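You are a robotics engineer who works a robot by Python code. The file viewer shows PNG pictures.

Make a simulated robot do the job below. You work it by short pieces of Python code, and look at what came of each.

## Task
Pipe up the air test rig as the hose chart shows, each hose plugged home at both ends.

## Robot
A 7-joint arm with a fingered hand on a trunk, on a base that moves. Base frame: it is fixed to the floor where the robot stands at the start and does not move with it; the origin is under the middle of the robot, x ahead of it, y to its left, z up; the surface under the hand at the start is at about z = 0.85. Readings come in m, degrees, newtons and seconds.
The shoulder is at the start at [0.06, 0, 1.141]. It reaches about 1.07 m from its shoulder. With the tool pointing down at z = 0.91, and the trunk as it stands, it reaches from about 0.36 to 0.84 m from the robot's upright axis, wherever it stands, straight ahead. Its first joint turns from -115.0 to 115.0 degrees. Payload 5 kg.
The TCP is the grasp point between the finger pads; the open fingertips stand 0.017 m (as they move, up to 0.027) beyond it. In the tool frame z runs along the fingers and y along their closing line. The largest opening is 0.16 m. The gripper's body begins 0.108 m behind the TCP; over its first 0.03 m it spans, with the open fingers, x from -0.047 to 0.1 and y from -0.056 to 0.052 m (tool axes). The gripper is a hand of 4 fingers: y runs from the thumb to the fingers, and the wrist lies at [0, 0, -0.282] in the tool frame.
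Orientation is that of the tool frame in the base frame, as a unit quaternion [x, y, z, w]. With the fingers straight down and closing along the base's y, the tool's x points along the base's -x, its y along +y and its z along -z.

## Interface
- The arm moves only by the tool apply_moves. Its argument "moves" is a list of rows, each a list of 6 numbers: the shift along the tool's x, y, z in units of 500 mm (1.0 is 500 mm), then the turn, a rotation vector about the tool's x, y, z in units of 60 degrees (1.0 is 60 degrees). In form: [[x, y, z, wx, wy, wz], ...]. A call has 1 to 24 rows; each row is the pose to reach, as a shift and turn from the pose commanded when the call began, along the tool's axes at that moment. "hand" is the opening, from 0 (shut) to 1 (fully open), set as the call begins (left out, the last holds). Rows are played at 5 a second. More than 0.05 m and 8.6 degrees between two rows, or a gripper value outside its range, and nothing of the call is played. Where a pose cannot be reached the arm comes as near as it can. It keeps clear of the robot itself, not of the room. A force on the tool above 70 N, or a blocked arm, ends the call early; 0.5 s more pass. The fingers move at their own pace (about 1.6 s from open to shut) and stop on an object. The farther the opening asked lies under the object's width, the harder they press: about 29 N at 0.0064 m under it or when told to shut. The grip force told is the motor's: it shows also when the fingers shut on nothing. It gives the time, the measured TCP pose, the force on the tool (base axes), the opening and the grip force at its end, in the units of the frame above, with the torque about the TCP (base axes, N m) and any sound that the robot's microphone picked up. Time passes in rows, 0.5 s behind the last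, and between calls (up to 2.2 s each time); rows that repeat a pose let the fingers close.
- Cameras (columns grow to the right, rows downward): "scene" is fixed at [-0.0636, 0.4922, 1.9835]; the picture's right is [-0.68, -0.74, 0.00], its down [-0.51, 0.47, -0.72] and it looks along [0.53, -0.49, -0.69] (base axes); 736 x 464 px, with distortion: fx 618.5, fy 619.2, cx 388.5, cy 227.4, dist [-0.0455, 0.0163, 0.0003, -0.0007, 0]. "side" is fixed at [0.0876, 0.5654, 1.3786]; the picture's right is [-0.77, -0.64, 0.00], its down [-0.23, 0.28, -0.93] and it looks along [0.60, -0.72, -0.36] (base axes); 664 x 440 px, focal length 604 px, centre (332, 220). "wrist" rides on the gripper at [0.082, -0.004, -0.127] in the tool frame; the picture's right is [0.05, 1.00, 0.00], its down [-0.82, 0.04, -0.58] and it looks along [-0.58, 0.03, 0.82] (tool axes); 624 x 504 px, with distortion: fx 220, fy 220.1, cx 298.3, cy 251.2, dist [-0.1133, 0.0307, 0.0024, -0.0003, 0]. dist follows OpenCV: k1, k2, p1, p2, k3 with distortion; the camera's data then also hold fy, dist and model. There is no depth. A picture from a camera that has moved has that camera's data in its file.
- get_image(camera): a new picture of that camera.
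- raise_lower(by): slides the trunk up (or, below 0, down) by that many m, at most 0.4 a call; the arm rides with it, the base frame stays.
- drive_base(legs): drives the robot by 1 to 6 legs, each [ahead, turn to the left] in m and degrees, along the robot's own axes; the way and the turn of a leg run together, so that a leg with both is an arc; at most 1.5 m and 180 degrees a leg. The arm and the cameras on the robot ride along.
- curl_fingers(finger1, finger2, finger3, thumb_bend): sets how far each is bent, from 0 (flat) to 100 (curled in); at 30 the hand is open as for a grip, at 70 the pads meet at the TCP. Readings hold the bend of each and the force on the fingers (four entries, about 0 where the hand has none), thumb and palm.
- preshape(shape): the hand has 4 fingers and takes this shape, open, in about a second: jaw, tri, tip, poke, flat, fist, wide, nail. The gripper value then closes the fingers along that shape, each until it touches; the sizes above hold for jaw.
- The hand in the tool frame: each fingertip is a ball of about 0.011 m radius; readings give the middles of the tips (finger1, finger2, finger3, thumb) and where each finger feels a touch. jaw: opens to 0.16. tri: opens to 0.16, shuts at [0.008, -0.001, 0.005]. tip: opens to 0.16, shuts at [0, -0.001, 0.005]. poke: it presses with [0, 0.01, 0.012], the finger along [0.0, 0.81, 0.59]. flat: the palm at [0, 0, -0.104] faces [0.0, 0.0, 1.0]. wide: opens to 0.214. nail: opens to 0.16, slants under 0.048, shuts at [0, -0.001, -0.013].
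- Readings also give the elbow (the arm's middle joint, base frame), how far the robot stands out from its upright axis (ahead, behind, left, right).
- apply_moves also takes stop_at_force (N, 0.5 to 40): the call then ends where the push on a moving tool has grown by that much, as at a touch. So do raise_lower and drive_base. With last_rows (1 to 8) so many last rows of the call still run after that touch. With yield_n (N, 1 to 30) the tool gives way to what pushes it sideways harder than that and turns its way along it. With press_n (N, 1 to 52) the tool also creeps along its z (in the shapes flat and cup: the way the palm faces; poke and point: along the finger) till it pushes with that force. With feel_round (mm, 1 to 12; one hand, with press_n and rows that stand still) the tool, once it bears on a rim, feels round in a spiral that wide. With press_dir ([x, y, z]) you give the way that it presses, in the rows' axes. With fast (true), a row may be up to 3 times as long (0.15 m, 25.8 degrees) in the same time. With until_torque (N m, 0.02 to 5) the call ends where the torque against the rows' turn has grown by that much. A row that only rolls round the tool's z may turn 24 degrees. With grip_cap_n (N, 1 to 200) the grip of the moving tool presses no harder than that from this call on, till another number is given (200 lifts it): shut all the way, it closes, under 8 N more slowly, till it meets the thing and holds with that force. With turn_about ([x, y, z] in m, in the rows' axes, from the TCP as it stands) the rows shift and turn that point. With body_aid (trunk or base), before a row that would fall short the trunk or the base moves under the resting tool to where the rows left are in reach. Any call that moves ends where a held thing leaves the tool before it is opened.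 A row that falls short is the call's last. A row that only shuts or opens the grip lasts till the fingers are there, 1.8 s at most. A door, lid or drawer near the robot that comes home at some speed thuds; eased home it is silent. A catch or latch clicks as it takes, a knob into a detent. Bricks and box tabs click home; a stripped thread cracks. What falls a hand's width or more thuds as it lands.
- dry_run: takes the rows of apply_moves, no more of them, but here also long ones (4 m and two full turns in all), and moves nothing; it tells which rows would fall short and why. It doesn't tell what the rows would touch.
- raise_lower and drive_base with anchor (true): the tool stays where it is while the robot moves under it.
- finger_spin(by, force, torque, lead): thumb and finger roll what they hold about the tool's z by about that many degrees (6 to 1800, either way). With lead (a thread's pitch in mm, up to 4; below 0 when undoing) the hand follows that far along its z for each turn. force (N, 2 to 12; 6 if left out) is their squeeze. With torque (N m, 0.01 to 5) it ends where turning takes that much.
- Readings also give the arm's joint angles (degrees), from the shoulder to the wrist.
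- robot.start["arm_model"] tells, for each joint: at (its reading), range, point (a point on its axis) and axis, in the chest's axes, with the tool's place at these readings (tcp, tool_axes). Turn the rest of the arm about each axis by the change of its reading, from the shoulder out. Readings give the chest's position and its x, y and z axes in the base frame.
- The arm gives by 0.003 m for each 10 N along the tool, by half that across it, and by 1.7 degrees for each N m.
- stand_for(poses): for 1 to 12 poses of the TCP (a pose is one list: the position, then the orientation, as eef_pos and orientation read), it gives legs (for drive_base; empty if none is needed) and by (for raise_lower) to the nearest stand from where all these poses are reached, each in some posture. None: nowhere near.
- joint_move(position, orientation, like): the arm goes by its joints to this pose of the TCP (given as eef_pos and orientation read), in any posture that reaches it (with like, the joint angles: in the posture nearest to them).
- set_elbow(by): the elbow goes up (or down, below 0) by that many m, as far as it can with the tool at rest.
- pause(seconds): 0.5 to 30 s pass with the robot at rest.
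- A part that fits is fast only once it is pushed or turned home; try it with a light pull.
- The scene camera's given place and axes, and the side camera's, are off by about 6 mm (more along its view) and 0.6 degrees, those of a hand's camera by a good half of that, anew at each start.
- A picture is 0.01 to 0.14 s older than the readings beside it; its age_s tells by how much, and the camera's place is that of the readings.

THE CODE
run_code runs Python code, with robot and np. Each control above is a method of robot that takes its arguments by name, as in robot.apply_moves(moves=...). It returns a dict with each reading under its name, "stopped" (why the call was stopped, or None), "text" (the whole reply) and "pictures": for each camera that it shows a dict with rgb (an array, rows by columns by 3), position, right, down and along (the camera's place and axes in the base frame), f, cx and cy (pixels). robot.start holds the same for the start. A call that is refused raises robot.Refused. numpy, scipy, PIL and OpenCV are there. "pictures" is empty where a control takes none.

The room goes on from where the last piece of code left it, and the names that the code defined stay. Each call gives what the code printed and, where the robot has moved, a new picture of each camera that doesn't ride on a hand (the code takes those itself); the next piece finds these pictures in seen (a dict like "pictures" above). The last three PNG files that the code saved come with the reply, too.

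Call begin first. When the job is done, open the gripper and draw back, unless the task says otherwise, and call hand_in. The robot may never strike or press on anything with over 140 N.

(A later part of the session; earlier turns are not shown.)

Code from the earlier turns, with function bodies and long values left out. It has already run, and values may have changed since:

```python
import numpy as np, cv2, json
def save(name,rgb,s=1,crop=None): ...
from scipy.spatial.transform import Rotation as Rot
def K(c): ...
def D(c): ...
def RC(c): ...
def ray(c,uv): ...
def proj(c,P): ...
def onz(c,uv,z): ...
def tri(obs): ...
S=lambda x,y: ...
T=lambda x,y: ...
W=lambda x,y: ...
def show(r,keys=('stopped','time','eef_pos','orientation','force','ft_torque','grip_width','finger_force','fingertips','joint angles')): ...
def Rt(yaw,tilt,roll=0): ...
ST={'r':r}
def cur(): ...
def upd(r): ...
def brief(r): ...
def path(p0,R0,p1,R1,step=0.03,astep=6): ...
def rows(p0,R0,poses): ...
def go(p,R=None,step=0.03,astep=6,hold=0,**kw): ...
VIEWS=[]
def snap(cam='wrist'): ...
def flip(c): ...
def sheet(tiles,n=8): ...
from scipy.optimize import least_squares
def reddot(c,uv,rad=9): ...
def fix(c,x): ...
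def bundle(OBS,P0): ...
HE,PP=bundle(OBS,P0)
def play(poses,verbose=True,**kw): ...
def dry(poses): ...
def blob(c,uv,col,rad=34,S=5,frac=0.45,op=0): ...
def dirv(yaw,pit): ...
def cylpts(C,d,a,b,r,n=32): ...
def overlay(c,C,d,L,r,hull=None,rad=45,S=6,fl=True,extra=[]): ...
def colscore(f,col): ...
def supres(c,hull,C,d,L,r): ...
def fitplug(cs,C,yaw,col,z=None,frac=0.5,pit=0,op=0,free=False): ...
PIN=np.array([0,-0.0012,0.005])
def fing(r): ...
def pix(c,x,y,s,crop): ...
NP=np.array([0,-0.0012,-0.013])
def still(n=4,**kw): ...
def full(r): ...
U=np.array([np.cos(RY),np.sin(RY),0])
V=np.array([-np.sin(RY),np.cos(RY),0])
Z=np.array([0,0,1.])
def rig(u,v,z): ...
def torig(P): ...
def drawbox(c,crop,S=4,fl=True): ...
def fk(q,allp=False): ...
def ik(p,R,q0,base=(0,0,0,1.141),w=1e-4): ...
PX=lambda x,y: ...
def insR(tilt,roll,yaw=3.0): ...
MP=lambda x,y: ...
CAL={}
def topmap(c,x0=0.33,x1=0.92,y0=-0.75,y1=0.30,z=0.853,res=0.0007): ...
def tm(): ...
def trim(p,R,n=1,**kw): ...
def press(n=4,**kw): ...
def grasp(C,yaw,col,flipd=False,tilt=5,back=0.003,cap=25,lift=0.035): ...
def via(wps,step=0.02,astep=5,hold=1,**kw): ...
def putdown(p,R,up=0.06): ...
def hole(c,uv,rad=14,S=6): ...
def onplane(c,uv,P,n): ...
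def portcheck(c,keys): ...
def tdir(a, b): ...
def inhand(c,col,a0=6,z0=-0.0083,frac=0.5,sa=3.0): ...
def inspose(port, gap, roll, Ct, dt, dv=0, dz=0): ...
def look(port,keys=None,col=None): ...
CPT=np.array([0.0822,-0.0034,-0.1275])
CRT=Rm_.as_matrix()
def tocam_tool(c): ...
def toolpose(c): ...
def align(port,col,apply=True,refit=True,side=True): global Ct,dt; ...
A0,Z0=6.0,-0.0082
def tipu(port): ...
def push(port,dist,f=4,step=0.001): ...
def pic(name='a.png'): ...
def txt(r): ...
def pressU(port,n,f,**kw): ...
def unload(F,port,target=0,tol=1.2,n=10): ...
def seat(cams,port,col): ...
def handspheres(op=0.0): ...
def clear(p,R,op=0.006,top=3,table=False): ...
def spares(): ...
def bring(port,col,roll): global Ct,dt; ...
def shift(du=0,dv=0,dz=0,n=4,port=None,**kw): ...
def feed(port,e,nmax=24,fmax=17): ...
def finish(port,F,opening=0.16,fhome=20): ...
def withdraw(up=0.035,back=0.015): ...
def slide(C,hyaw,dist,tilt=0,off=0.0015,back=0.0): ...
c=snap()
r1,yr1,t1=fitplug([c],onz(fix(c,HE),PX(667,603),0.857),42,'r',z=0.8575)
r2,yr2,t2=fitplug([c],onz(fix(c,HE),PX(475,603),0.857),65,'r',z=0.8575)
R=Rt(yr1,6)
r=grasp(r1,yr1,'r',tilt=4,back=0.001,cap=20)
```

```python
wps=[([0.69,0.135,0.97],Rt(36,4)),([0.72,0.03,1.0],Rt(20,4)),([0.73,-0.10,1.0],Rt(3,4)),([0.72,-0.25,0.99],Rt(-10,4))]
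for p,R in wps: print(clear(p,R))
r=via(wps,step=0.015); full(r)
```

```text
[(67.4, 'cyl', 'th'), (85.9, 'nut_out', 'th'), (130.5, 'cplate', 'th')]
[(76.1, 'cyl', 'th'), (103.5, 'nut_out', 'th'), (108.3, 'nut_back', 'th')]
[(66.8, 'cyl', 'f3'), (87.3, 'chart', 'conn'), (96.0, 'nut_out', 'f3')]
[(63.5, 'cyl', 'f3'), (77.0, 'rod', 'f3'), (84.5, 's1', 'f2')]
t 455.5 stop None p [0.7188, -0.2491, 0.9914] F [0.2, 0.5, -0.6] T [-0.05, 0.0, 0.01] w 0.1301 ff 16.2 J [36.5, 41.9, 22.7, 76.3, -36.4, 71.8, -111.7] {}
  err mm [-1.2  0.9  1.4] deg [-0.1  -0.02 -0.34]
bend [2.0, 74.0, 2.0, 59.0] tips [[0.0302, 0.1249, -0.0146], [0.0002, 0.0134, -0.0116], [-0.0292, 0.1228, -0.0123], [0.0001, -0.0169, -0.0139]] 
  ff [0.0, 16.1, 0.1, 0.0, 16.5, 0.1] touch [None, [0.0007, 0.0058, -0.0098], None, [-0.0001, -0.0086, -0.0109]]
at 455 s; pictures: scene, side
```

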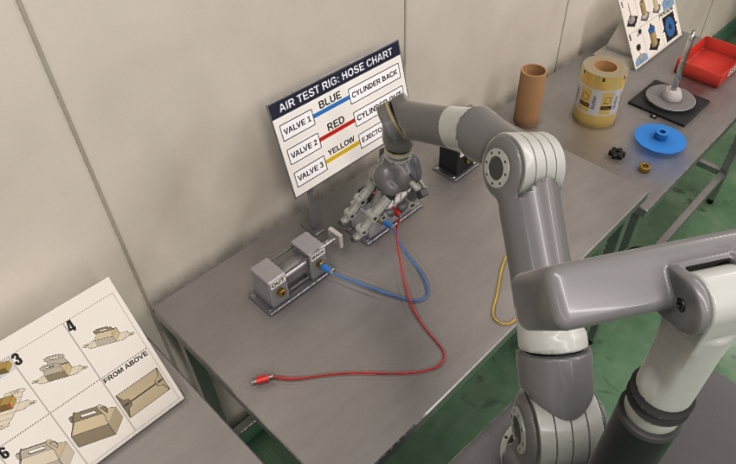

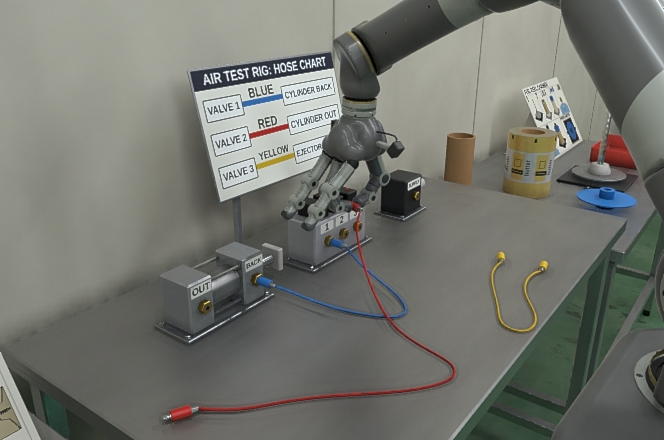

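```python
r=via([([0.68,-0.36,0.97],Rt(-15,3)),([0.635,-0.415,0.90],Rt(-10,2))],step=0.015); full(r)
if not r.get('bad'):
    r=putdown([0.635,-0.415],Rt(-10,2))
    r=via([([0.60,-0.30,1.0],Rt(0,5)),([0.60,0.1,1.0],Rt(40,5))],hold=1)
```

```text
t 459.0 stop None p [0.6331, -0.4139, 0.9025] F [-1.1, 0.0, -0.6] T [0.02, 0.0, -0.03] w 0.1301 ff 16.0 J [50.3, 50.2, 19.9, 74.8, -35.2, 65.5, -125.5] {}
  err mm [-1.9  1.1  2.5] deg [-0.17 -0.06 -0.33]
bend [2.0, 74.0, 2.0, 59.0] tips [[0.0302, 0.1249, -0.0146], [0.0002, 0.0134, -0.0116], [-0.0292, 0.1228, -0.0123], [0.0001, -0.0169, -0.0139]] 
  ff [0.1, 16.1, 0.0, 0.1, 16.3, 0.0] touch [None, [0.0001, 0.0061, -0.0103], None, [0.0, -0.0077, -0.011]]
t 461.7 stop None p [0.6351, -0.4147, 0.8509] F [1.7, 0.9, -1.4] T [0.03, -0.01, 0.02] w 0.1301 ff 16.1 J [49.7, 54.7, 19.0, 74.4, -35.0, 61.3, -123.5] {}
  err mm [ 0.1  0.3 -1.1] deg [ 0.21  0.37 -0.21]
t 463.5 stop None p [0.635, -0.4146, 0.851] F [0.06, -0.05, -0.09] T [-0.02, -0.03, 0.04] w 0.0252 ff 0.1 J [49.7, 54.7, 19.1, 74.5, -35.0, 61.3, -123.5] {}
t 464.9 stop None p [0.6338, -0.4158, 0.9118] F [-1.0, -0.6, 0.2] T [-0.03, 0.03, 0.0] w 0.0252 ff 0.0 J [50.0, 49.8, 19.6, 73.9, -35.1, 67.6, -126.6] {}
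  err mm [-1.2 -0.8 -0.2] deg [ 0.08  0.15 -0.21]
t 471.4 stop None p [0.5994, 0.1007, 1.0012] F [0.4, 0.1, 0.5] T [-0.04, 0.0, 0.03] w 0.0253 ff 0.1 J [26.5, 23.5, 43.7, 110.6, -33.7, 57.3, -119.2] {}
  err mm [-0.6  0.7  1.2] deg [-0.03  0.11 -0.08]
at 471 s; pictures: scene, side
```

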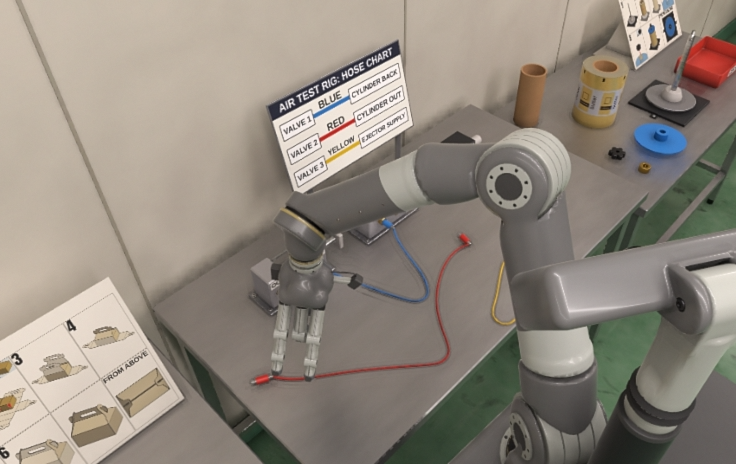

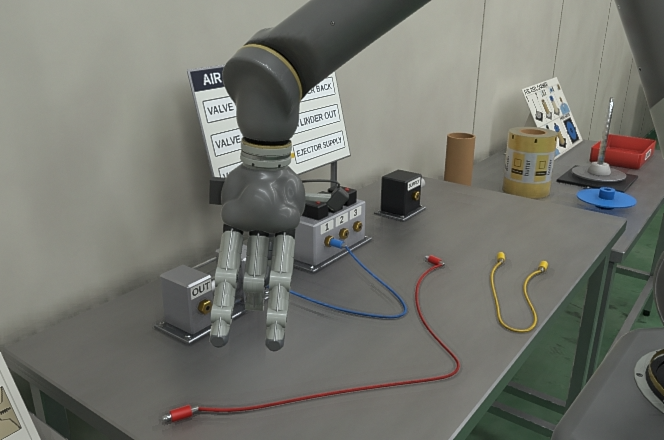

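```python
R=Rt(yr2,6)
r=go(np.r_[r2[:2],0.915]-R@NP,R,step=0.02,hold=3)
c=snap(); r2,yr2,t=fitplug([c],r2,yr2,'r',z=0.8575); save('t.png',t[0])
r=grasp(r2,yr2,'r',tilt=6,back=0.003,cap=25); print(spares())
for c in VIEWS[-3:]: inhand(c,'r')
```

```text
t 473.7 stop None p [0.6445, 0.2087, 0.9042] F [-0.02, 0.32, -0.19] T [-0.01, 0.01, 0.01] w 0.0253 ff 0.1 J [12.1, 43.2, 41.7, 99.5, -46.1, 53.5, -129.1] {}
  err mm [-0.3  0.8  2.1] deg [ 0.25  0.24 -0.05]
plug [ 0.6448  0.2053  0.8575 67.157   0.026   0.007 ] rms 0.12458471075757954
plug [ 0.6443  0.2043  0.8575 67.3769  0.026   0.007 ] rms 0.15080601470719493
t 477.3 stop None p [0.6425, 0.2038, 0.8546] F [0.0, -0.1, -0.51] T [-0.03, -0.03, 0.02] w 0.0253 ff 0.1 J [10.7, 47.3, 38.7, 100.3, -48.0, 47.9, -125.7] {}
  err mm [-0.1  0.6  0. ] deg [0.15 0.18 0.01]
t 479.0 stop None p [0.6414, 0.204, 0.8496] F [0.08, 0.09, 0.78] T [-0.04, 0.03, 0.01] w 0.0256 ff 0.1 J [10.4, 47.8, 38.3, 100.2, -48.2, 47.5, -125.3] {}
bend [2.0, 69.0, 2.0, 53.0] tips [[0.0302, 0.1249, -0.0146], [0.0001, 0.0236, -0.0119], [-0.0299, 0.124, -0.0151], [-0.0002, -0.0262, -0.0145]] 
  ff [0.0, 0.9, 0.0, 0.1, 1.9, 0.1] touch [None, [0.0061, 0.0173, -0.001], None, [0.0079, -0.0172, -0.0015]]
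t 481.0 stop None p [0.6407, 0.2045, 0.849] F [-0.55, 0.12, 2.81] T [0.05, 0.42, -0.02] w 0.0105 ff 5.1 J [10.5, 48.2, 38.6, 99.7, -47.8, 48.3, -126.1] {}
bend [6.0, 73.0, 21.0, 57.0] tips [[0.0305, 0.1192, -0.011], [0.0002, 0.0142, -0.0116], [-0.0305, 0.1024, 0.0015], [0.0006, -0.0187, -0.0143]] 
  ff [3.7, 3.4, 0.0, 0.0, 3.6, 0.1] touch [[0.0304, 0.1203, -0.0033], [-0.0003, 0.0046, -0.0103], None, [0.0014, -0.0093, -0.0099]]
t 484.6 stop None p [0.6424, 0.2037, 0.8805] F [-0.05, 0.0, -0.29] T [-0.02, 0.02, 0.01] w 0.0083 ff 11.8 J [11.7, 44.7, 40.4, 100.2, -46.7, 51.0, -127.8] {}
tips [0.0001, 0.0132, -0.0126] [-0.0004, -0.0179, -0.0148] ff [0.0, 9.1, 0.0, 0.0, 9.5, 0.1] touch [None, [0.0, 0.0067, -0.01], None, [0.0005, -0.0094, -0.0116]]
t 485.6 stop None p [0.6424, 0.2037, 0.8805] F [0.03, -0.04, -0.3] T [-0.02, 0.02, 0.0] w 0.0075 ff 24.9 J [11.7, 44.7, 40.4, 100.2, -46.7, 51.0, -127.8] {}
tips [0.0001, 0.0132, -0.0126] [-0.0003, -0.0174, -0.0148] ff [0.1, 19.7, 0.1, 0.0, 19.9, 0.1] touch [None, [0.0003, 0.0058, -0.0104], None, [-0.0005, -0.0081, -0.0111]]
bend [0.0, 74.0, 0.0, 58.0] tips [[0.0305, 0.1255, -0.0171], [0.0001, 0.0132, -0.0126], [-0.0307, 0.1256, -0.0159], [-0.0003, -0.0174, -0.0148]] 
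  ff [0.1, 19.5, 0.0, 0.0, 20.0, 0.1] touch [None, [-0.0002, 0.0059, -0.0105], None, [-0.0005, -0.0079, -0.0105]]
True
in hand [-1.0332 -0.2188 -8.3266] [ 4.7504 -0.1208] rms 0.2026743487298864
in hand [-1.3594 -0.8534 -8.3355] [ 3.3317 -0.7079] rms 0.2669155926514812
in hand [-1.1299 -0.4414 -8.3143] [ 5.874  -0.3083] rms 0.4117099338204377
at 487 s; pictures: scene, side, t.png, g.png
```

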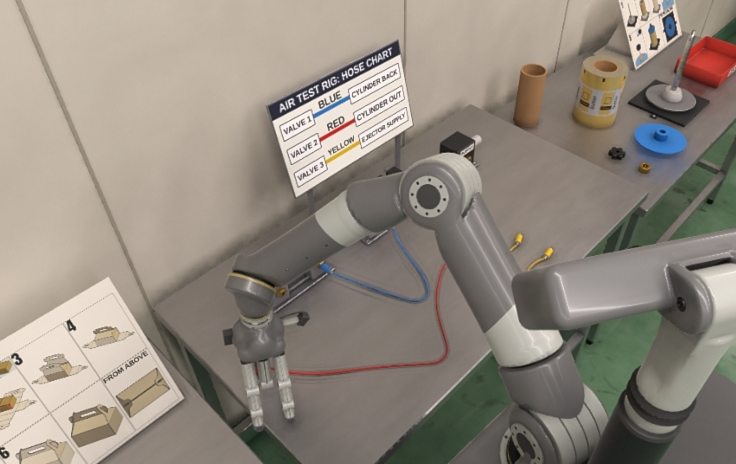

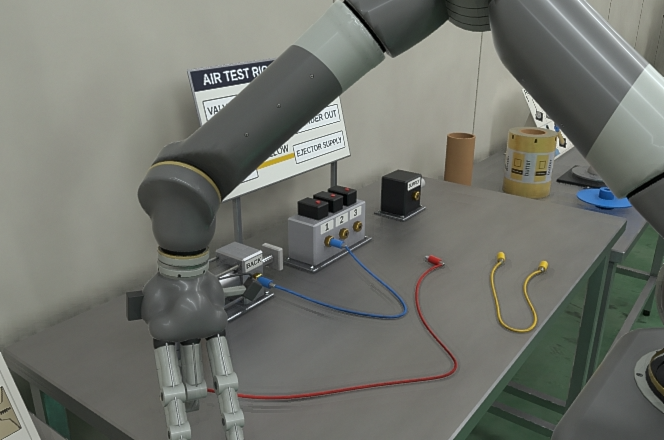

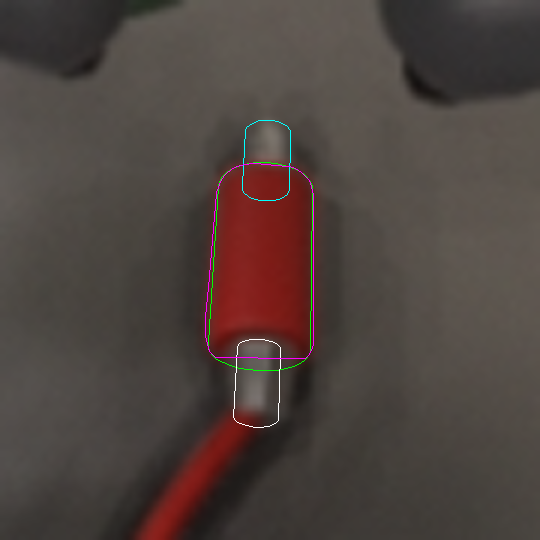

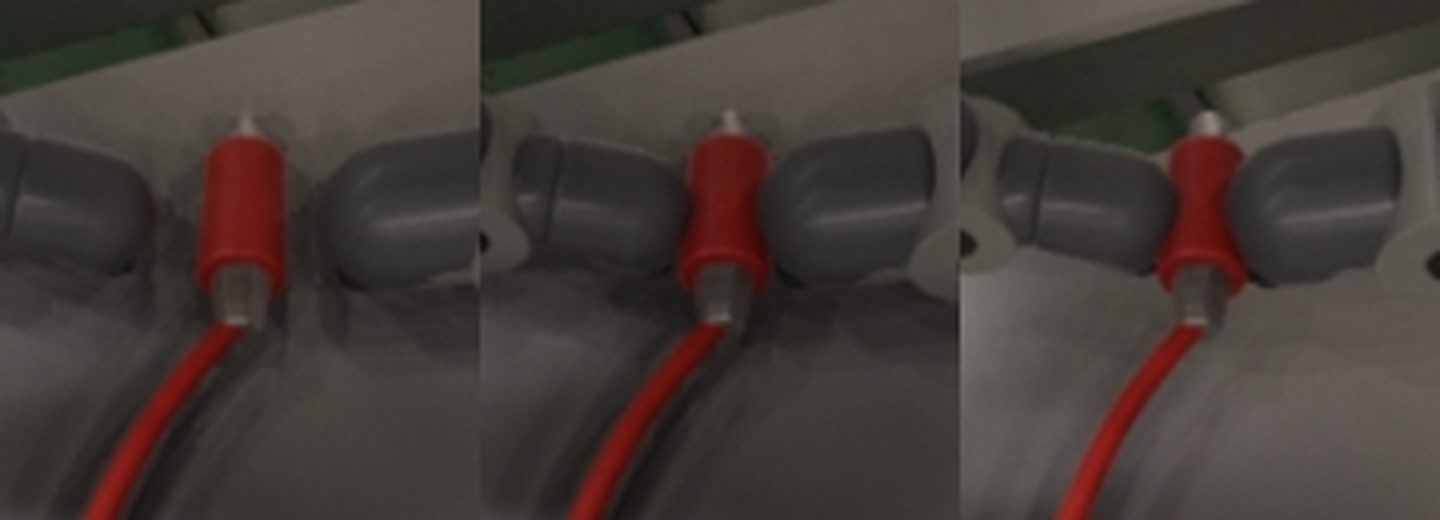

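```python
Ct,dt,_=inhand(snap(),'r',a0=A0,z0=Z0,sa=0.7)
pE,RE=inspose('out',0.035,8,Ct,dt)
wps=[([0.67,0.19,0.90],Rt(50,6)),([0.70,0.13,0.90],Rt(20,6,4)),(pE,RE)]
p0,R0=ST['cmd']
for p,R in wps:
    print([clear(*q,top=1) for q in path(p0,R0,np.array(p),R,0.02,10)]); p0,R0=np.array(p),R
r=via(wps,step=0.012,astep=4)
def bring2(port,col,roll):
    ST['cmd']=cur()
    p,R=inspose(port,0.02,roll,Ct,dt); print(clear(p,R,table=True)); r=go(p,R,step=0.008,hold=3)
    if r.get('bad'): return
    e=align(port,col)
    go(ST['cmd'][0]-V*e[1]-Z*e[2]+U*(-e[0]-0.011),step=0.004,hold=3)
    return align(port,col)
if not r.get('bad'): e=bring2('out','r',8); full(ST['r'])
```

```text
in hand [-1.231  -0.4696 -8.214 ] [ 5.9949 -0.1402] rms 0.3873621355408413
[[(86.7, 'cyl', 'th')], [(71.6, 'cyl', 'th')]]
[[(56.9, 'cyl', 'th')], [(47.5, 'cyl', 'th')], [(44.9, 'cyl', 'th')], [(42.8, 'nut_out', 'th')]]
[[(41.7, 'nut_out', 'th')], [(42.3, 'nut_out', 'th')], [(43.4, 'nut_out', 'th')], [(45.9, 'nut_out', 'th')], [(47.6, 'nut_out', 'th')]]
t 491.9 stop None p [0.7159, 0.0507, 0.8934] F [0.3, 0.2, -0.3] T [0.04, 0.0, 0.01] w 0.1318 ff 19.8 J [20.2, 43.4, 29.6, 94.4, -30.8, 48.3, -91.2] {}
  err mm [1.  0.1 2.6] deg [-0.25 -0.21  0.24]
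[(33.0, 'nut_out', 'th'), (38.3, 'table', 'th'), (41.7, 'cyl', 'th')]
t 493.0 stop None p [0.7292, 0.052, 0.8907] F [0.3, 0.12, -0.51] T [0.0, -0.01, -0.01] w 0.1318 ff 20.1 J [19.6, 45.4, 29.5, 91.0, -31.2, 50.4, -92.5] {}
  err mm [-0.6  0.7 -0.1] deg [0.09 0.26 0.29]
in hand [-1.0799 -0.7789 -8.2218] [5.9884 0.4979] rms 0.4992672815852599
hole px off [ 0.47 -0.74]
tip-hole u,v,z mm [-20.04   1.02  -0.26] dir v,z deg [ 0.96 -0.12]
t 494.3 stop None p [0.7372, 0.0523, 0.8912] F [-0.06, -0.21, 0.16] T [0.01, 0.04, 0.02] w 0.1318 ff 20.0 J [19.1, 46.4, 29.3, 89.0, -31.6, 51.5, -93.1] {}
  err mm [-1.7  1.5  0.1] deg [0.09 0.26 0.29]
in hand [-1.1871 -0.7382 -8.2268] [5.9769 0.3733] rms 0.5134120647474494
hole px off [-0.09  0.51]
tip-hole u,v,z mm [-12.     0.33   0.08] dir v,z deg [ 0.76 -0.1 ]
bend [0.0, 74.0, 0.0, 58.0] tips [[0.0305, 0.1255, -0.0171], [0.0001, 0.0132, -0.0126], [-0.0307, 0.1256, -0.0159], [-0.0003, -0.0174, -0.0148]] 
  ff [0.0, 19.6, 0.0, 0.0, 19.9, 0.0] touch [None, [0.0, 0.0064, -0.0104], None, [0.0001, -0.0083, -0.011]]
at 494 s; pictures: scene, side, t.png
```

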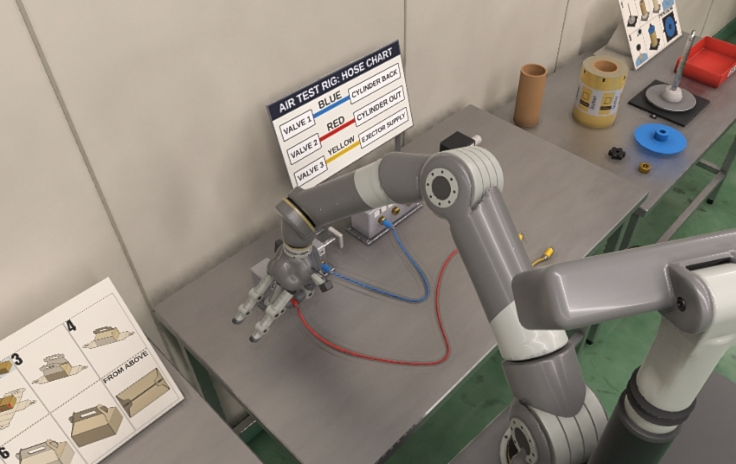

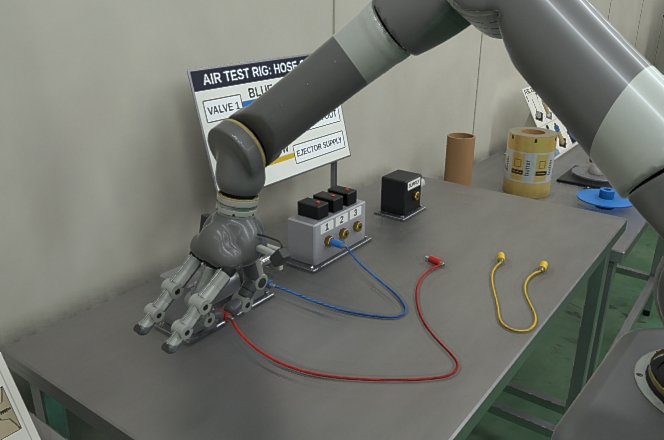

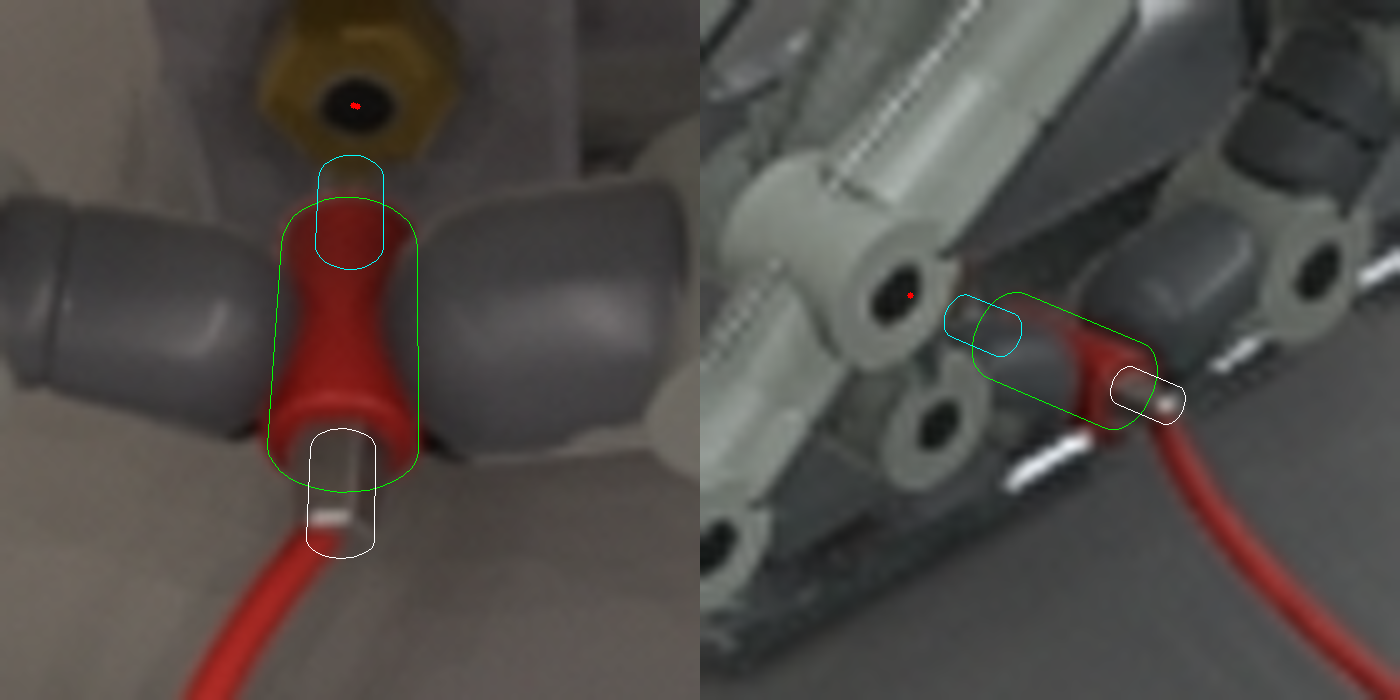

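```python
F=feed('out',e); pic(); print(ST['heard'])
```

```text
d [ 7.  -0.5  1.5] F [ 0.2  0.1 -0.1] tip [-3.8  0.   1.6]  
d [1. 0. 0.] F [-0.1 -0.1 -0. ] tip [-3.8  0.   1.7]  
d [1. 0. 0.] F [-0.1 -0.1 -0.4] tip [-2.1 -0.4  2.1]  
d [1. 0. 0.] F [-0.2  0.6 -0.2] tip [-1.4 -0.2  1.7]  
d [1. 0. 0.] F [-1.5  1.3 -0.2] tip [-1.1 -0.5  1.5]  
d [1.  0.3 0. ] F [-3.   0.7 -0. ] tip [-0.1 -0.6  1.8]  
d [1.  0.2 0. ] F [-3.5  0.9 -0.2] tip [ 0.3 -0.6  1.7]  
d [1.  0.2 0. ] F [-4.6 -0.2  0.6] tip [1.2 0.3 1.6]  
d [1. 0. 0.] F [-4.6  0.2  0.4] tip [0.5 0.5 1.4]  
d [1. 0. 0.] F [-5.7 -0.1 -0.2] tip [ 2.1 -0.   1.4]  
d [1. 0. 0.] F [-7.7  0.2  0.5] tip [ 2.5 -0.2  1.1]  
d [1. 0. 0.] F [-8.6 -0.   0.6] tip [ 3.4 -0.1  1.6]  
d [1. 0. 0.] F [-10.8   0.1   1. ] tip [3.9 0.4 0.6]  
d [1.  0.  0.2] F [-12.1   0.1   1.7] tip [4.1 0.3 0.5]  
d [1.  0.  0.4] F [-12.9   0.    0.5] tip [ 4.2 -1.2  0.8]  
d [1. 0. 0.] F [-14.7  -0.2   1.8] tip [ 4.4 -1.2  0.3]  
d [1.  0.  0.4] F [-15.   -0.4   0.7] tip [ 4.7 -1.2  0.6]  
d [1.  0.  0.1] F [-11.9   0.1   0.1] tip [7.3 0.6 1.2]  ['heard: snap']
['heard: snap']
at 511 s; pictures: scene, side, a.png
```

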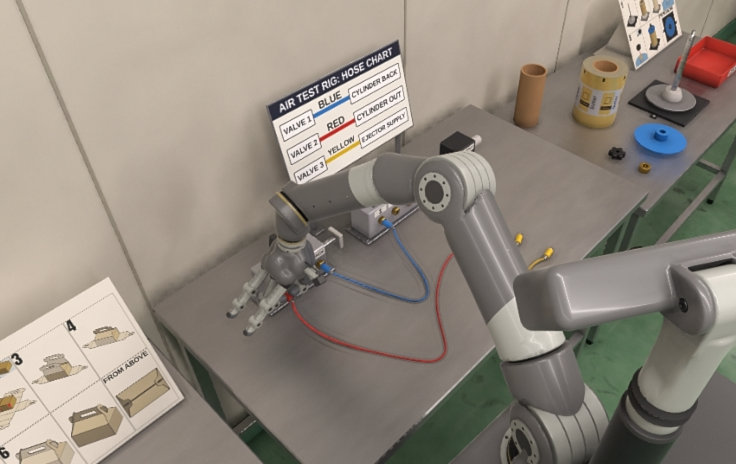

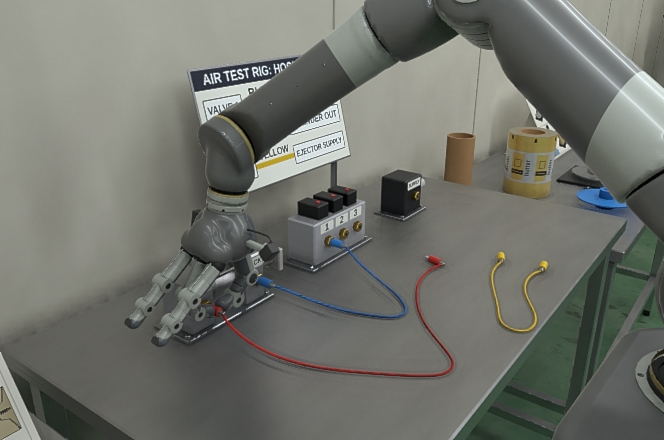

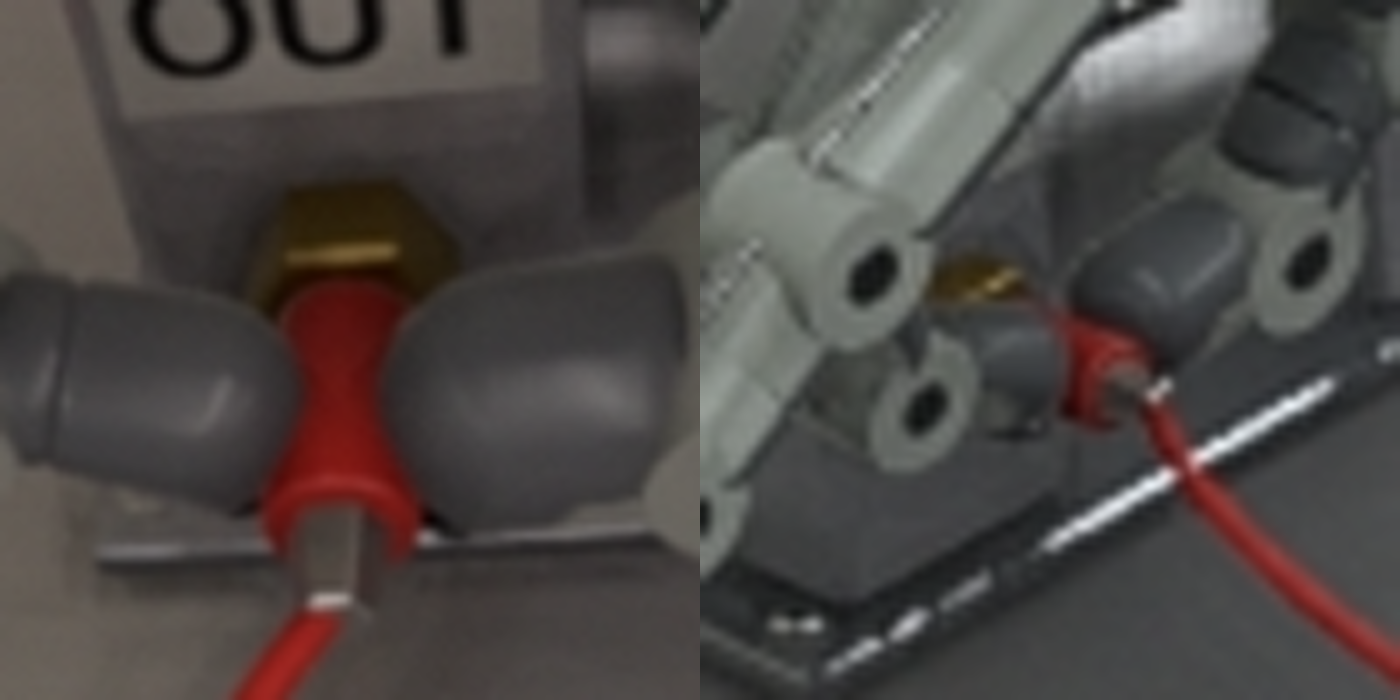

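```python
finish('out',F); r=withdraw()
if not r.get('bad'):
    r=via([([0.62,-0.02,1.02],Rt(0,3)),([0.42,-0.36,1.06],Rt(-45,0))])
    s=fix(snap('side'),CAL['side'])
    save('t.png',np.hstack([seat([s],k,col) for k,col in [('out','r'),('back','b')]]))
```

```text
d [1. 0. 0.] F [-12.   -0.5  -0.1] tip [8.7 0.2 1.6]  
d [1. 0. 0.] F [-12.6  -1.2  -0.1] tip [8.8 0.2 1.6]  
d [1. 0. 0.] F [-15.   -0.9  -0. ] tip [9.  0.2 1.5]  
d [1. 0. 0.] F [-18.7  -1.2   0. ] tip [10.6  0.6  0.8]  
d [1. 0. 0.] F [-20.9  -1.1   0.9] tip [10.1  0.3  2.3]  
d [-2.5 -0.2  0.2] F [-14.2   0.5  -2.2] tip [10.   0.2  2.6]  
d [-2.5  0.1 -0.4] F [-8.2 -0.1 -1. ] tip [9.7 0.2 2.5]  
d [-2.5 -0.  -0.2] F [-2.1 -0.1 -1.7] tip [ 9.8 -0.5  2.6]  
d [-0.6 -0.  -0.3] F [-1.5 -0.5 -0.7] tip [ 9.7 -0.5  2.6]  
d [-0.5 -0.1 -0.1] F [-0.4 -0.2 -0.3] tip [ 9.7 -0.5  2.5]  
d [-1.3 -0.  -0.1] F [ 2.6 -0.1 -0.3] tip [ 9.5 -0.4  2.5]  
d [-0.4 -0.  -0.1] F [ 3.5  0.4 -0.1] tip [ 9.5 -0.4  2.5]  
d [ 1.1  0.1 -0. ] F [ 3.2  0.4 -0.4] tip [ 9.5 -0.4  2.5]  
d [ 1.   0.1 -0.1] F [ 0.  -0.   0.2] tip [ 9.5 -0.3  2.4]  
['time: 524.9', 'eef_pos: [0.7593, 0.0527, 0.8932]', 'force: [-0.2, 0.0, 0.5]', 'mean force: [0.18, -0.05, 0.29]', 'ft_torque: [0.01, -0.02, 0.0]', 'finger_force: 0.1', 'finger forces: [0.0, 0.0, 0.1, 0.0, 0.0, 0.0]']
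[(10.6, 'nut_out', 'f2'), (17.9, 'cyl', 'th')]
[(19.3, 'nut_out', 'th'), (23.4, 'cyl', 'th')]
[(30.9, 'cyl', 'th'), (32.6, 'nut_out', 'th')]
t 527.3 stop None p [0.7409, 0.0478, 0.9269] F [-0.6, 0.7, 0.3] T [0.0, -0.03, -0.02] w 0.026 ff 0.0 J [19.9, 43.6, 30.0, 87.8, -31.2, 55.9, -95.1] {}
  err mm [-0.1  1.  -0.8] deg [0. 0. 0.]
t 528.8 stop None p [0.6996, 0.0448, 0.9575] F [0.1, 0.3, 0.2] T [0.04, 0.0, 0.0] w 0.026 ff 0.1 J [23.3, 36.3, 32.1, 96.0, -28.7, 54.8, -95.2] {}
  err mm [-1.5  0.1 -0.2] deg [0. 0. 0.]
t 535.3 stop None p [0.4204, -0.3614, 1.0583] F [0.7, -1.3, 0.0] T [-0.01, 0.02, -0.04] w 0.026 ff 0.0 J [57.0, 12.9, 9.6, 108.5, -21.3, 68.8, -110.5] {}
  err mm [ 0.4 -1.4 -1.7] deg [-0.04 -0.11  0.18]
sleeve front u mm [0.1951 0.3303]
sleeve front u mm [-1.5652  1.3276]
at 535 s; pictures: scene, side, a.png, t.png
```

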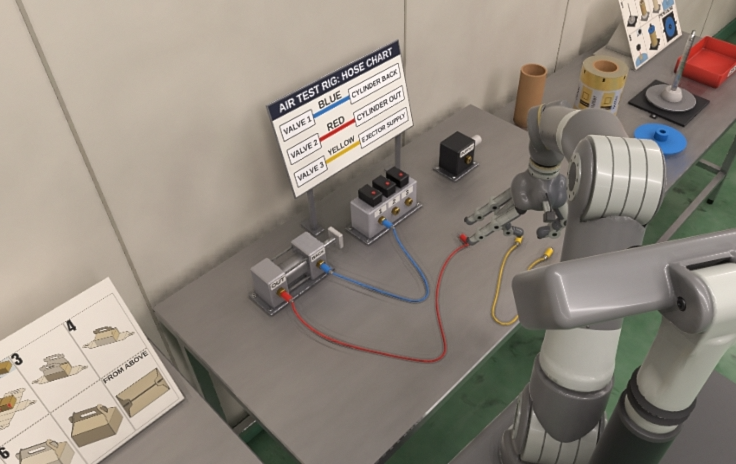

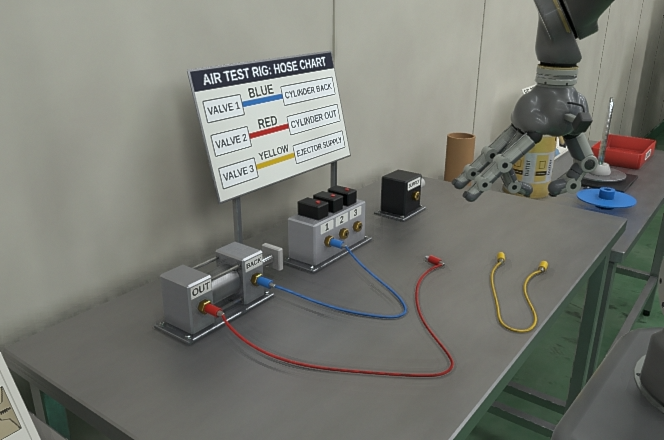

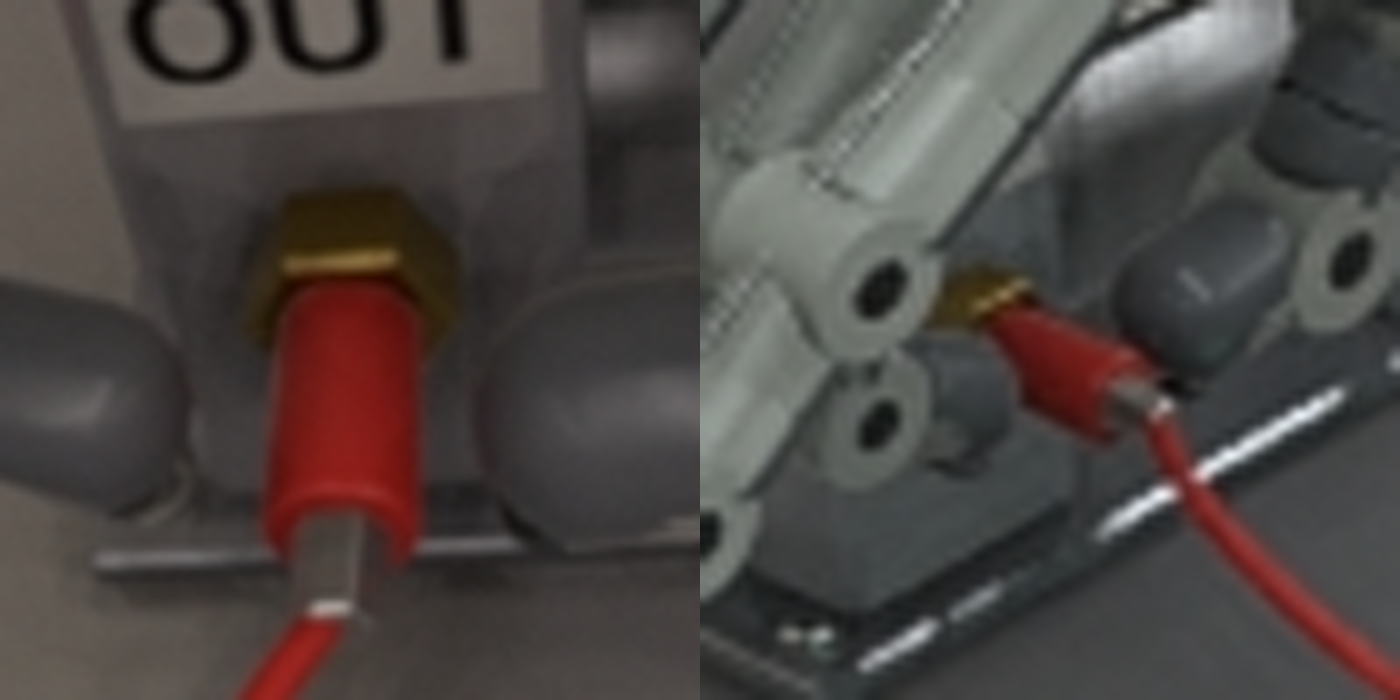

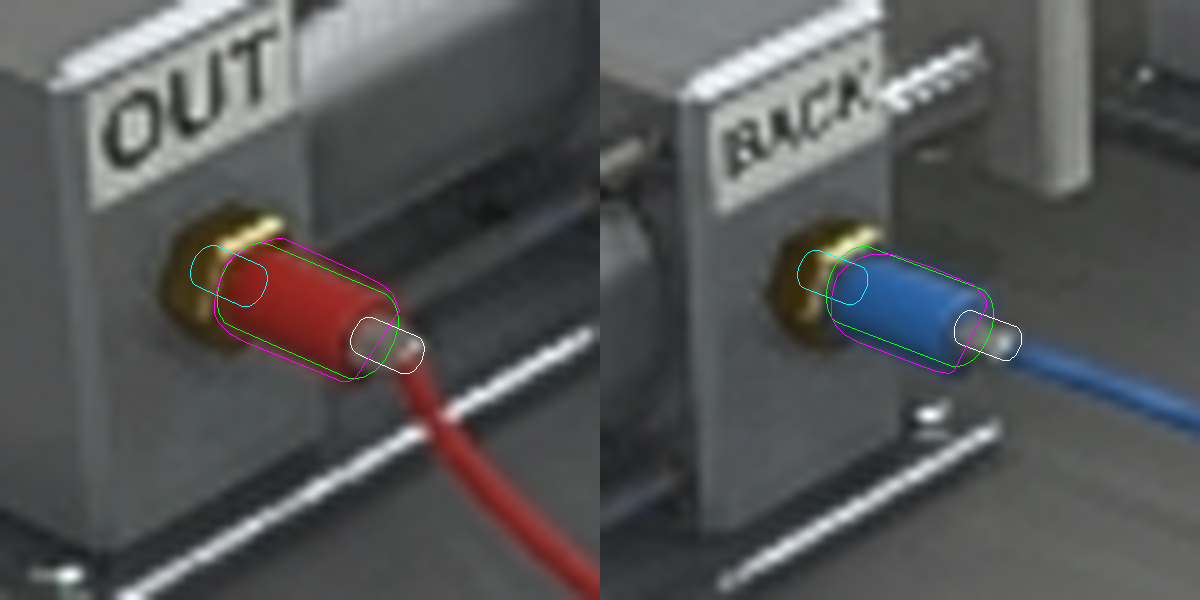

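```python
r=go([0.36,-0.38,1.12],Rt(-50,0),hold=1)
r=upd(robot.drive_base(legs=[[-0.03,0],[0,93],[-0.36,0],[0,-90]])); print(r['text']); ST['cmd']=cur()
```

```text
t 536.4 stop None p [0.3608, -0.3806, 1.1174] F [1.0, 0.3, -0.2] T [0.01, 0.01, -0.03] w 0.026 ff 0.1 J [61.4, 6.6, 6.0, 107.1, -22.5, 78.1, -117.6] {}
  err mm [ 0.8 -0.6 -2.6] deg [ 0.01 -0.26  0.2 ]
time: 546.7
eef_pos: [0.3765, -0.7201, 1.1187]
orientation: [0.403, 0.915, 0.003, 0.002]
force: [0.2, -0.3, 0.9]
ft_torque: [-0.02, 0.01, 0.02]
grip_width: 0.026
finger_force: 0.0
shape: nail
bend: [1.0, 69.0, 0.0, 54.0]
finger forces: [0.0, 0.0, 0.0, 0.0, 0.0, 0.1]
fingertips: [[0.0296, 0.125, -0.0146], [0.0, 0.0228, -0.0119], [-0.0298, 0.1247, -0.0149], [0.0002, -0.0259, -0.0136]]
joint angles: [61.3, 6.7, 5.9, 107.0, -22.5, 78.2, -117.6]
elbow: [0.1473, -0.4189, 1.523]
trunk travel left (down, up): [-0.751, 0.239]
robot x, y, heading: [0.0407, -0.3553, 2.4]
stands out: [0.454, 0.302, 0.345, 0.45]
chest position: [0.0421, -0.3539, 1.1426]
chest axes: [[0.9992, 0.0389, 0.0], [-0.0389, 0.9992, 0.0001], [0.0, -0.0001, 1.0]]
at 547 s; pictures: scene, side
```

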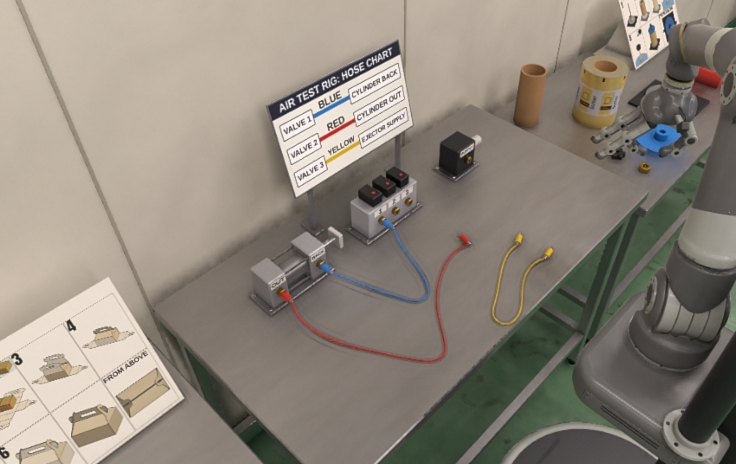

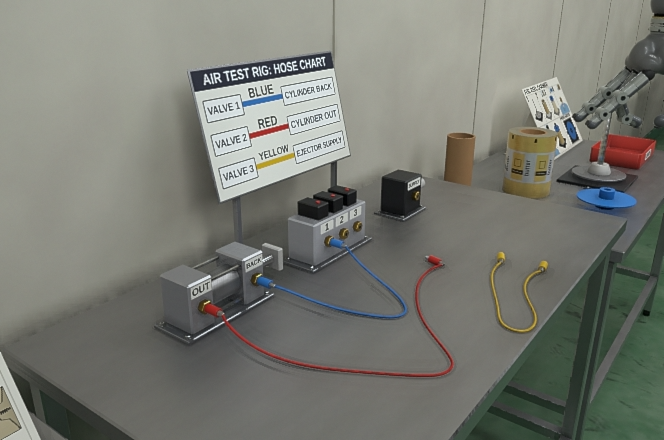

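```python
n0=len(VIEWS)
go([0.55,-0.55,1.05],Rt(-10,20))
for p,yaw,t in [([0.70,-0.36,0.96],3,30),([0.69,-0.44,0.95],30,28),([0.70,-0.30,0.97],-22,28),([0.70,-0.50,0.96],3,20),([0.72,-0.63,0.94],3,30),([0.71,-0.70,0.95],30,25),([0.72,-0.56,0.95],-25,25)]:
    p0,R0=ST['cmd']; cl=min(clear(*q,top=1)[0][0] for q in path(p0,R0,np.array(p),Rt(yaw,t),0.02,5))
    if cl<15: print('skip',p,cl); continue
    r=go(p,Rt(yaw,t),hold=4)
    if r.get('bad'): break
    c=snap()
ims=[flip(c)[100:400] for c in VIEWS[n0:]]
save('a.png',sheet(ims,2))
```

```text
t 549.0 stop None p [0.55, -0.55, 1.0498] F [-0.2, -0.1, -0.3] T [-0.01, -0.03, 0.02] w 0.026 ff 0.0 J [47.2, 3.8, 18.4, 124.3, -1.9, 38.7, -123.0] {}
  err mm [ 0.   0.  -0.2] deg [-0.1   0.12  0.07]
t 551.6 stop None p [0.7009, -0.3604, 0.9588] F [0.24, 0.23, -0.52] T [0.03, 0.04, -0.04] w 0.0261 ff 0.2 J [14.2, 22.5, 11.5, 119.3, -14.2, 10.3, -87.0] {}
  err mm [ 0.9 -0.4 -1.2] deg [-0.05 -0.02 -0.17]
t 553.5 stop None p [0.6894, -0.4412, 0.9498] F [-0.28, 0.09, -0.05] T [0.02, 0.01, -0.01] w 0.0261 ff 0.0 J [57.6, 35.5, 46.0, 112.0, -16.5, 26.2, -137.6] {}
  err mm [-0.6 -1.2 -0.2] deg [ 0.05  0.11 -0.13]
t 556.2 stop None p [0.7007, -0.3017, 0.9699] F [0.25, -0.13, -0.13] T [0.02, -0.04, 0.02] w 0.0261 ff 0.1 J [-22.5, 24.2, -15.2, 114.0, -31.9, 24.1, -39.7] {}
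  err mm [ 0.7 -1.7 -0.1] deg [ 0.06 -0.06  0.28]
t 558.5 stop None p [0.701, -0.4996, 0.9581] F [-0.01, 0.07, 0.21] T [0.0, 0.02, 0.02] w 0.0261 ff 0.0 J [36.4, 29.3, 21.3, 106.0, -15.6, 32.0, -112.2] {}
  err mm [ 1.   0.4 -1.9] deg [ 0.08  0.08 -0.19]
t 560.4 stop None p [0.7206, -0.6316, 0.9389] F [0.1, 0.11, 0.02] T [-0.03, -0.03, 0.02] w 0.0261 ff 0.0 J [57.0, 39.0, 31.2, 100.6, -10.9, 22.9, -128.1] {}
  err mm [ 0.6 -1.6 -1.1] deg [-0.03  0.09  0.2 ]
t 562.3 stop None p [0.7114, -0.7011, 0.9495] F [-0.01, -0.22, 0.21] T [0.0, 0.02, 0.02] w 0.0261 ff 0.0 J [66.5, 52.1, 41.6, 78.8, -26.1, 55.5, -166.0] {}
  err mm [ 1.4 -1.1 -0.5] deg [ 0.07 -0.09 -0.19]
t 565.2 stop None p [0.721, -0.5615, 0.9493] F [-0.28, -0.22, 0.15] T [0.0, 0.01, 0.01] w 0.0261 ff 0.1 J [22.2, 30.4, 3.4, 105.0, -20.4, 23.4, -76.1] {}
  err mm [ 1.  -1.5 -0.7] deg [-0.2  -0.15  0.12]
at 565 s; pictures: scene, side, a.png
```

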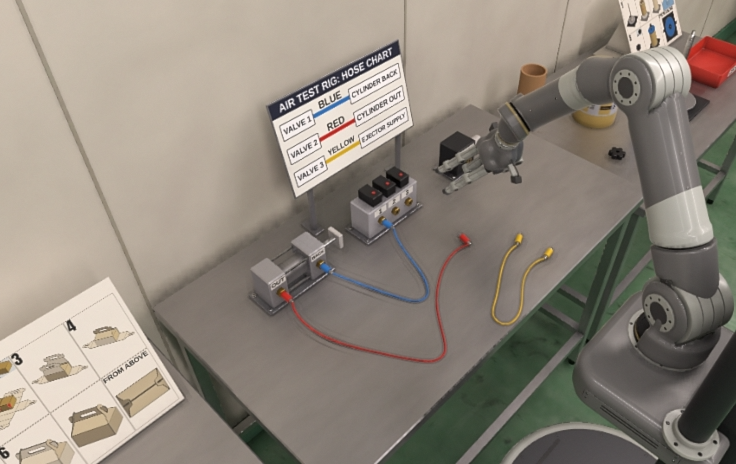

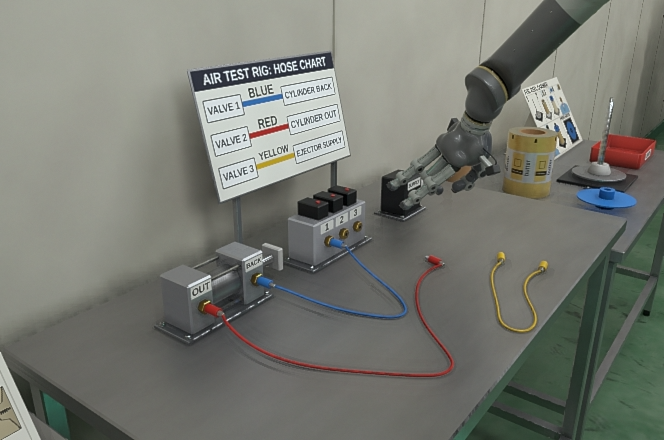

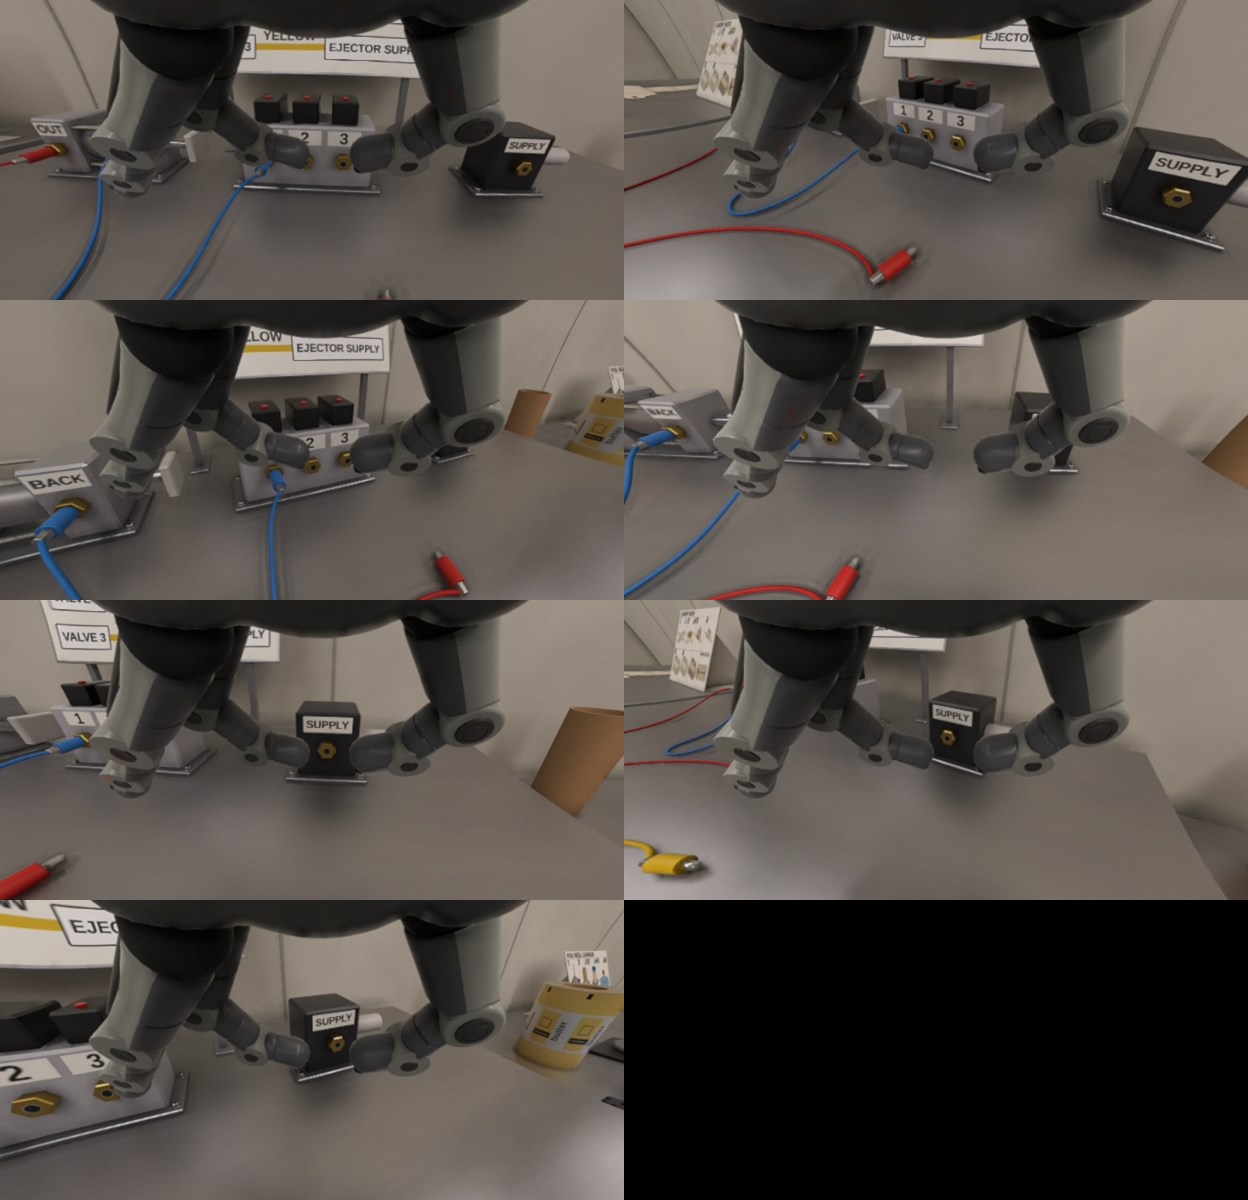

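```python
def bestcam(c):
    p,R=toolpose(c); d=dict(c); d['position']=p+R@CPT; d['right'],d['down'],d['along']=(R@CRT).T
    return fix(d,HE)
PP_S1={k:v.copy() for k,v in PP.items()}
obs=[]
for c in VIEWS[n0:]:
    cf=bestcam(c)
    for k in ['v2','v3','sup','d1','d2','d3']:
        if (PP[k]-cf['position'])@cf['along']<0.05: continue
        uv=proj(cf,PP[k])[0]
        if not(10<uv[0]<614 and 10<uv[1]<494): continue
        h=reddot(cf,uv,rad=12) if k[0]=='d' else hole(cf,uv,rad=18)[0]
        if h is not None: obs.append((cf,k,h)); print(c['id'],k,np.round(h-uv,1))
def T2(x,P):
    q=Rot.from_euler('z',x[2]).apply(P-PP_S1['v2'])+PP_S1['v2']; return q+[x[0],x[1],x[3]]
def res(x): return np.r_[np.concatenate([proj(c,T2(x,PP_S1[k])+(U*x[4]+V*x[5])*(k=='sup'))[0]-h for c,k,h in obs])/0.5,x[3]/0.0007,x[4]/0.001,x[5]/0.001]
s=least_squares(res,np.zeros(6),x_scale=.001,loss='soft_l1'); x=s.x
print(x[:2]*1e3,np.degrees(x[2]),x[3:]*1e3,np.round(s.fun*.5,1))
```

```text
97 v3 [5.6 6.3]
97 d1 [1.2 2.2]
97 d2 [3.3 2.2]
97 d3 [5.8 2.5]
98 v3 [-2.   5.3]
98 d1 [-4.1  1.5]
98 d2 [-3.   1.7]
98 d3 [-1.4  2. ]
99 v2 [9.4 6. ]
99 d1 [7.6 3.3]
100 v2 [-2.   6.9]
100 d3 [-0.7  4.1]
101 sup [3.4 7.3]
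102 sup [-4.7  6.2]
103 v3 [ 1.2 10.9]
103 sup [11.   6.4]
103 d3 [0.1 5.3]
[17.1142  7.0471] 0.4072809443572838 [-0.1361  0.3787 -1.44  ] [-0.   0.6  0.   0.3  0.2  0.5  0.1  0.4 -0.2  0.5  0.3  0.1  0.2  0.2  0.1  0.3 -0.1 -0.3  0.1 -0.3 -0.   0.1  0.2 -0.1  0.   0.   0.2  0.3 -0.5
 -0.7 -0.  -0.3 -1.1 -0.6 -0.1  0.2 -0.7]
at 565 s; pictures: none, as the robot has not moved
```

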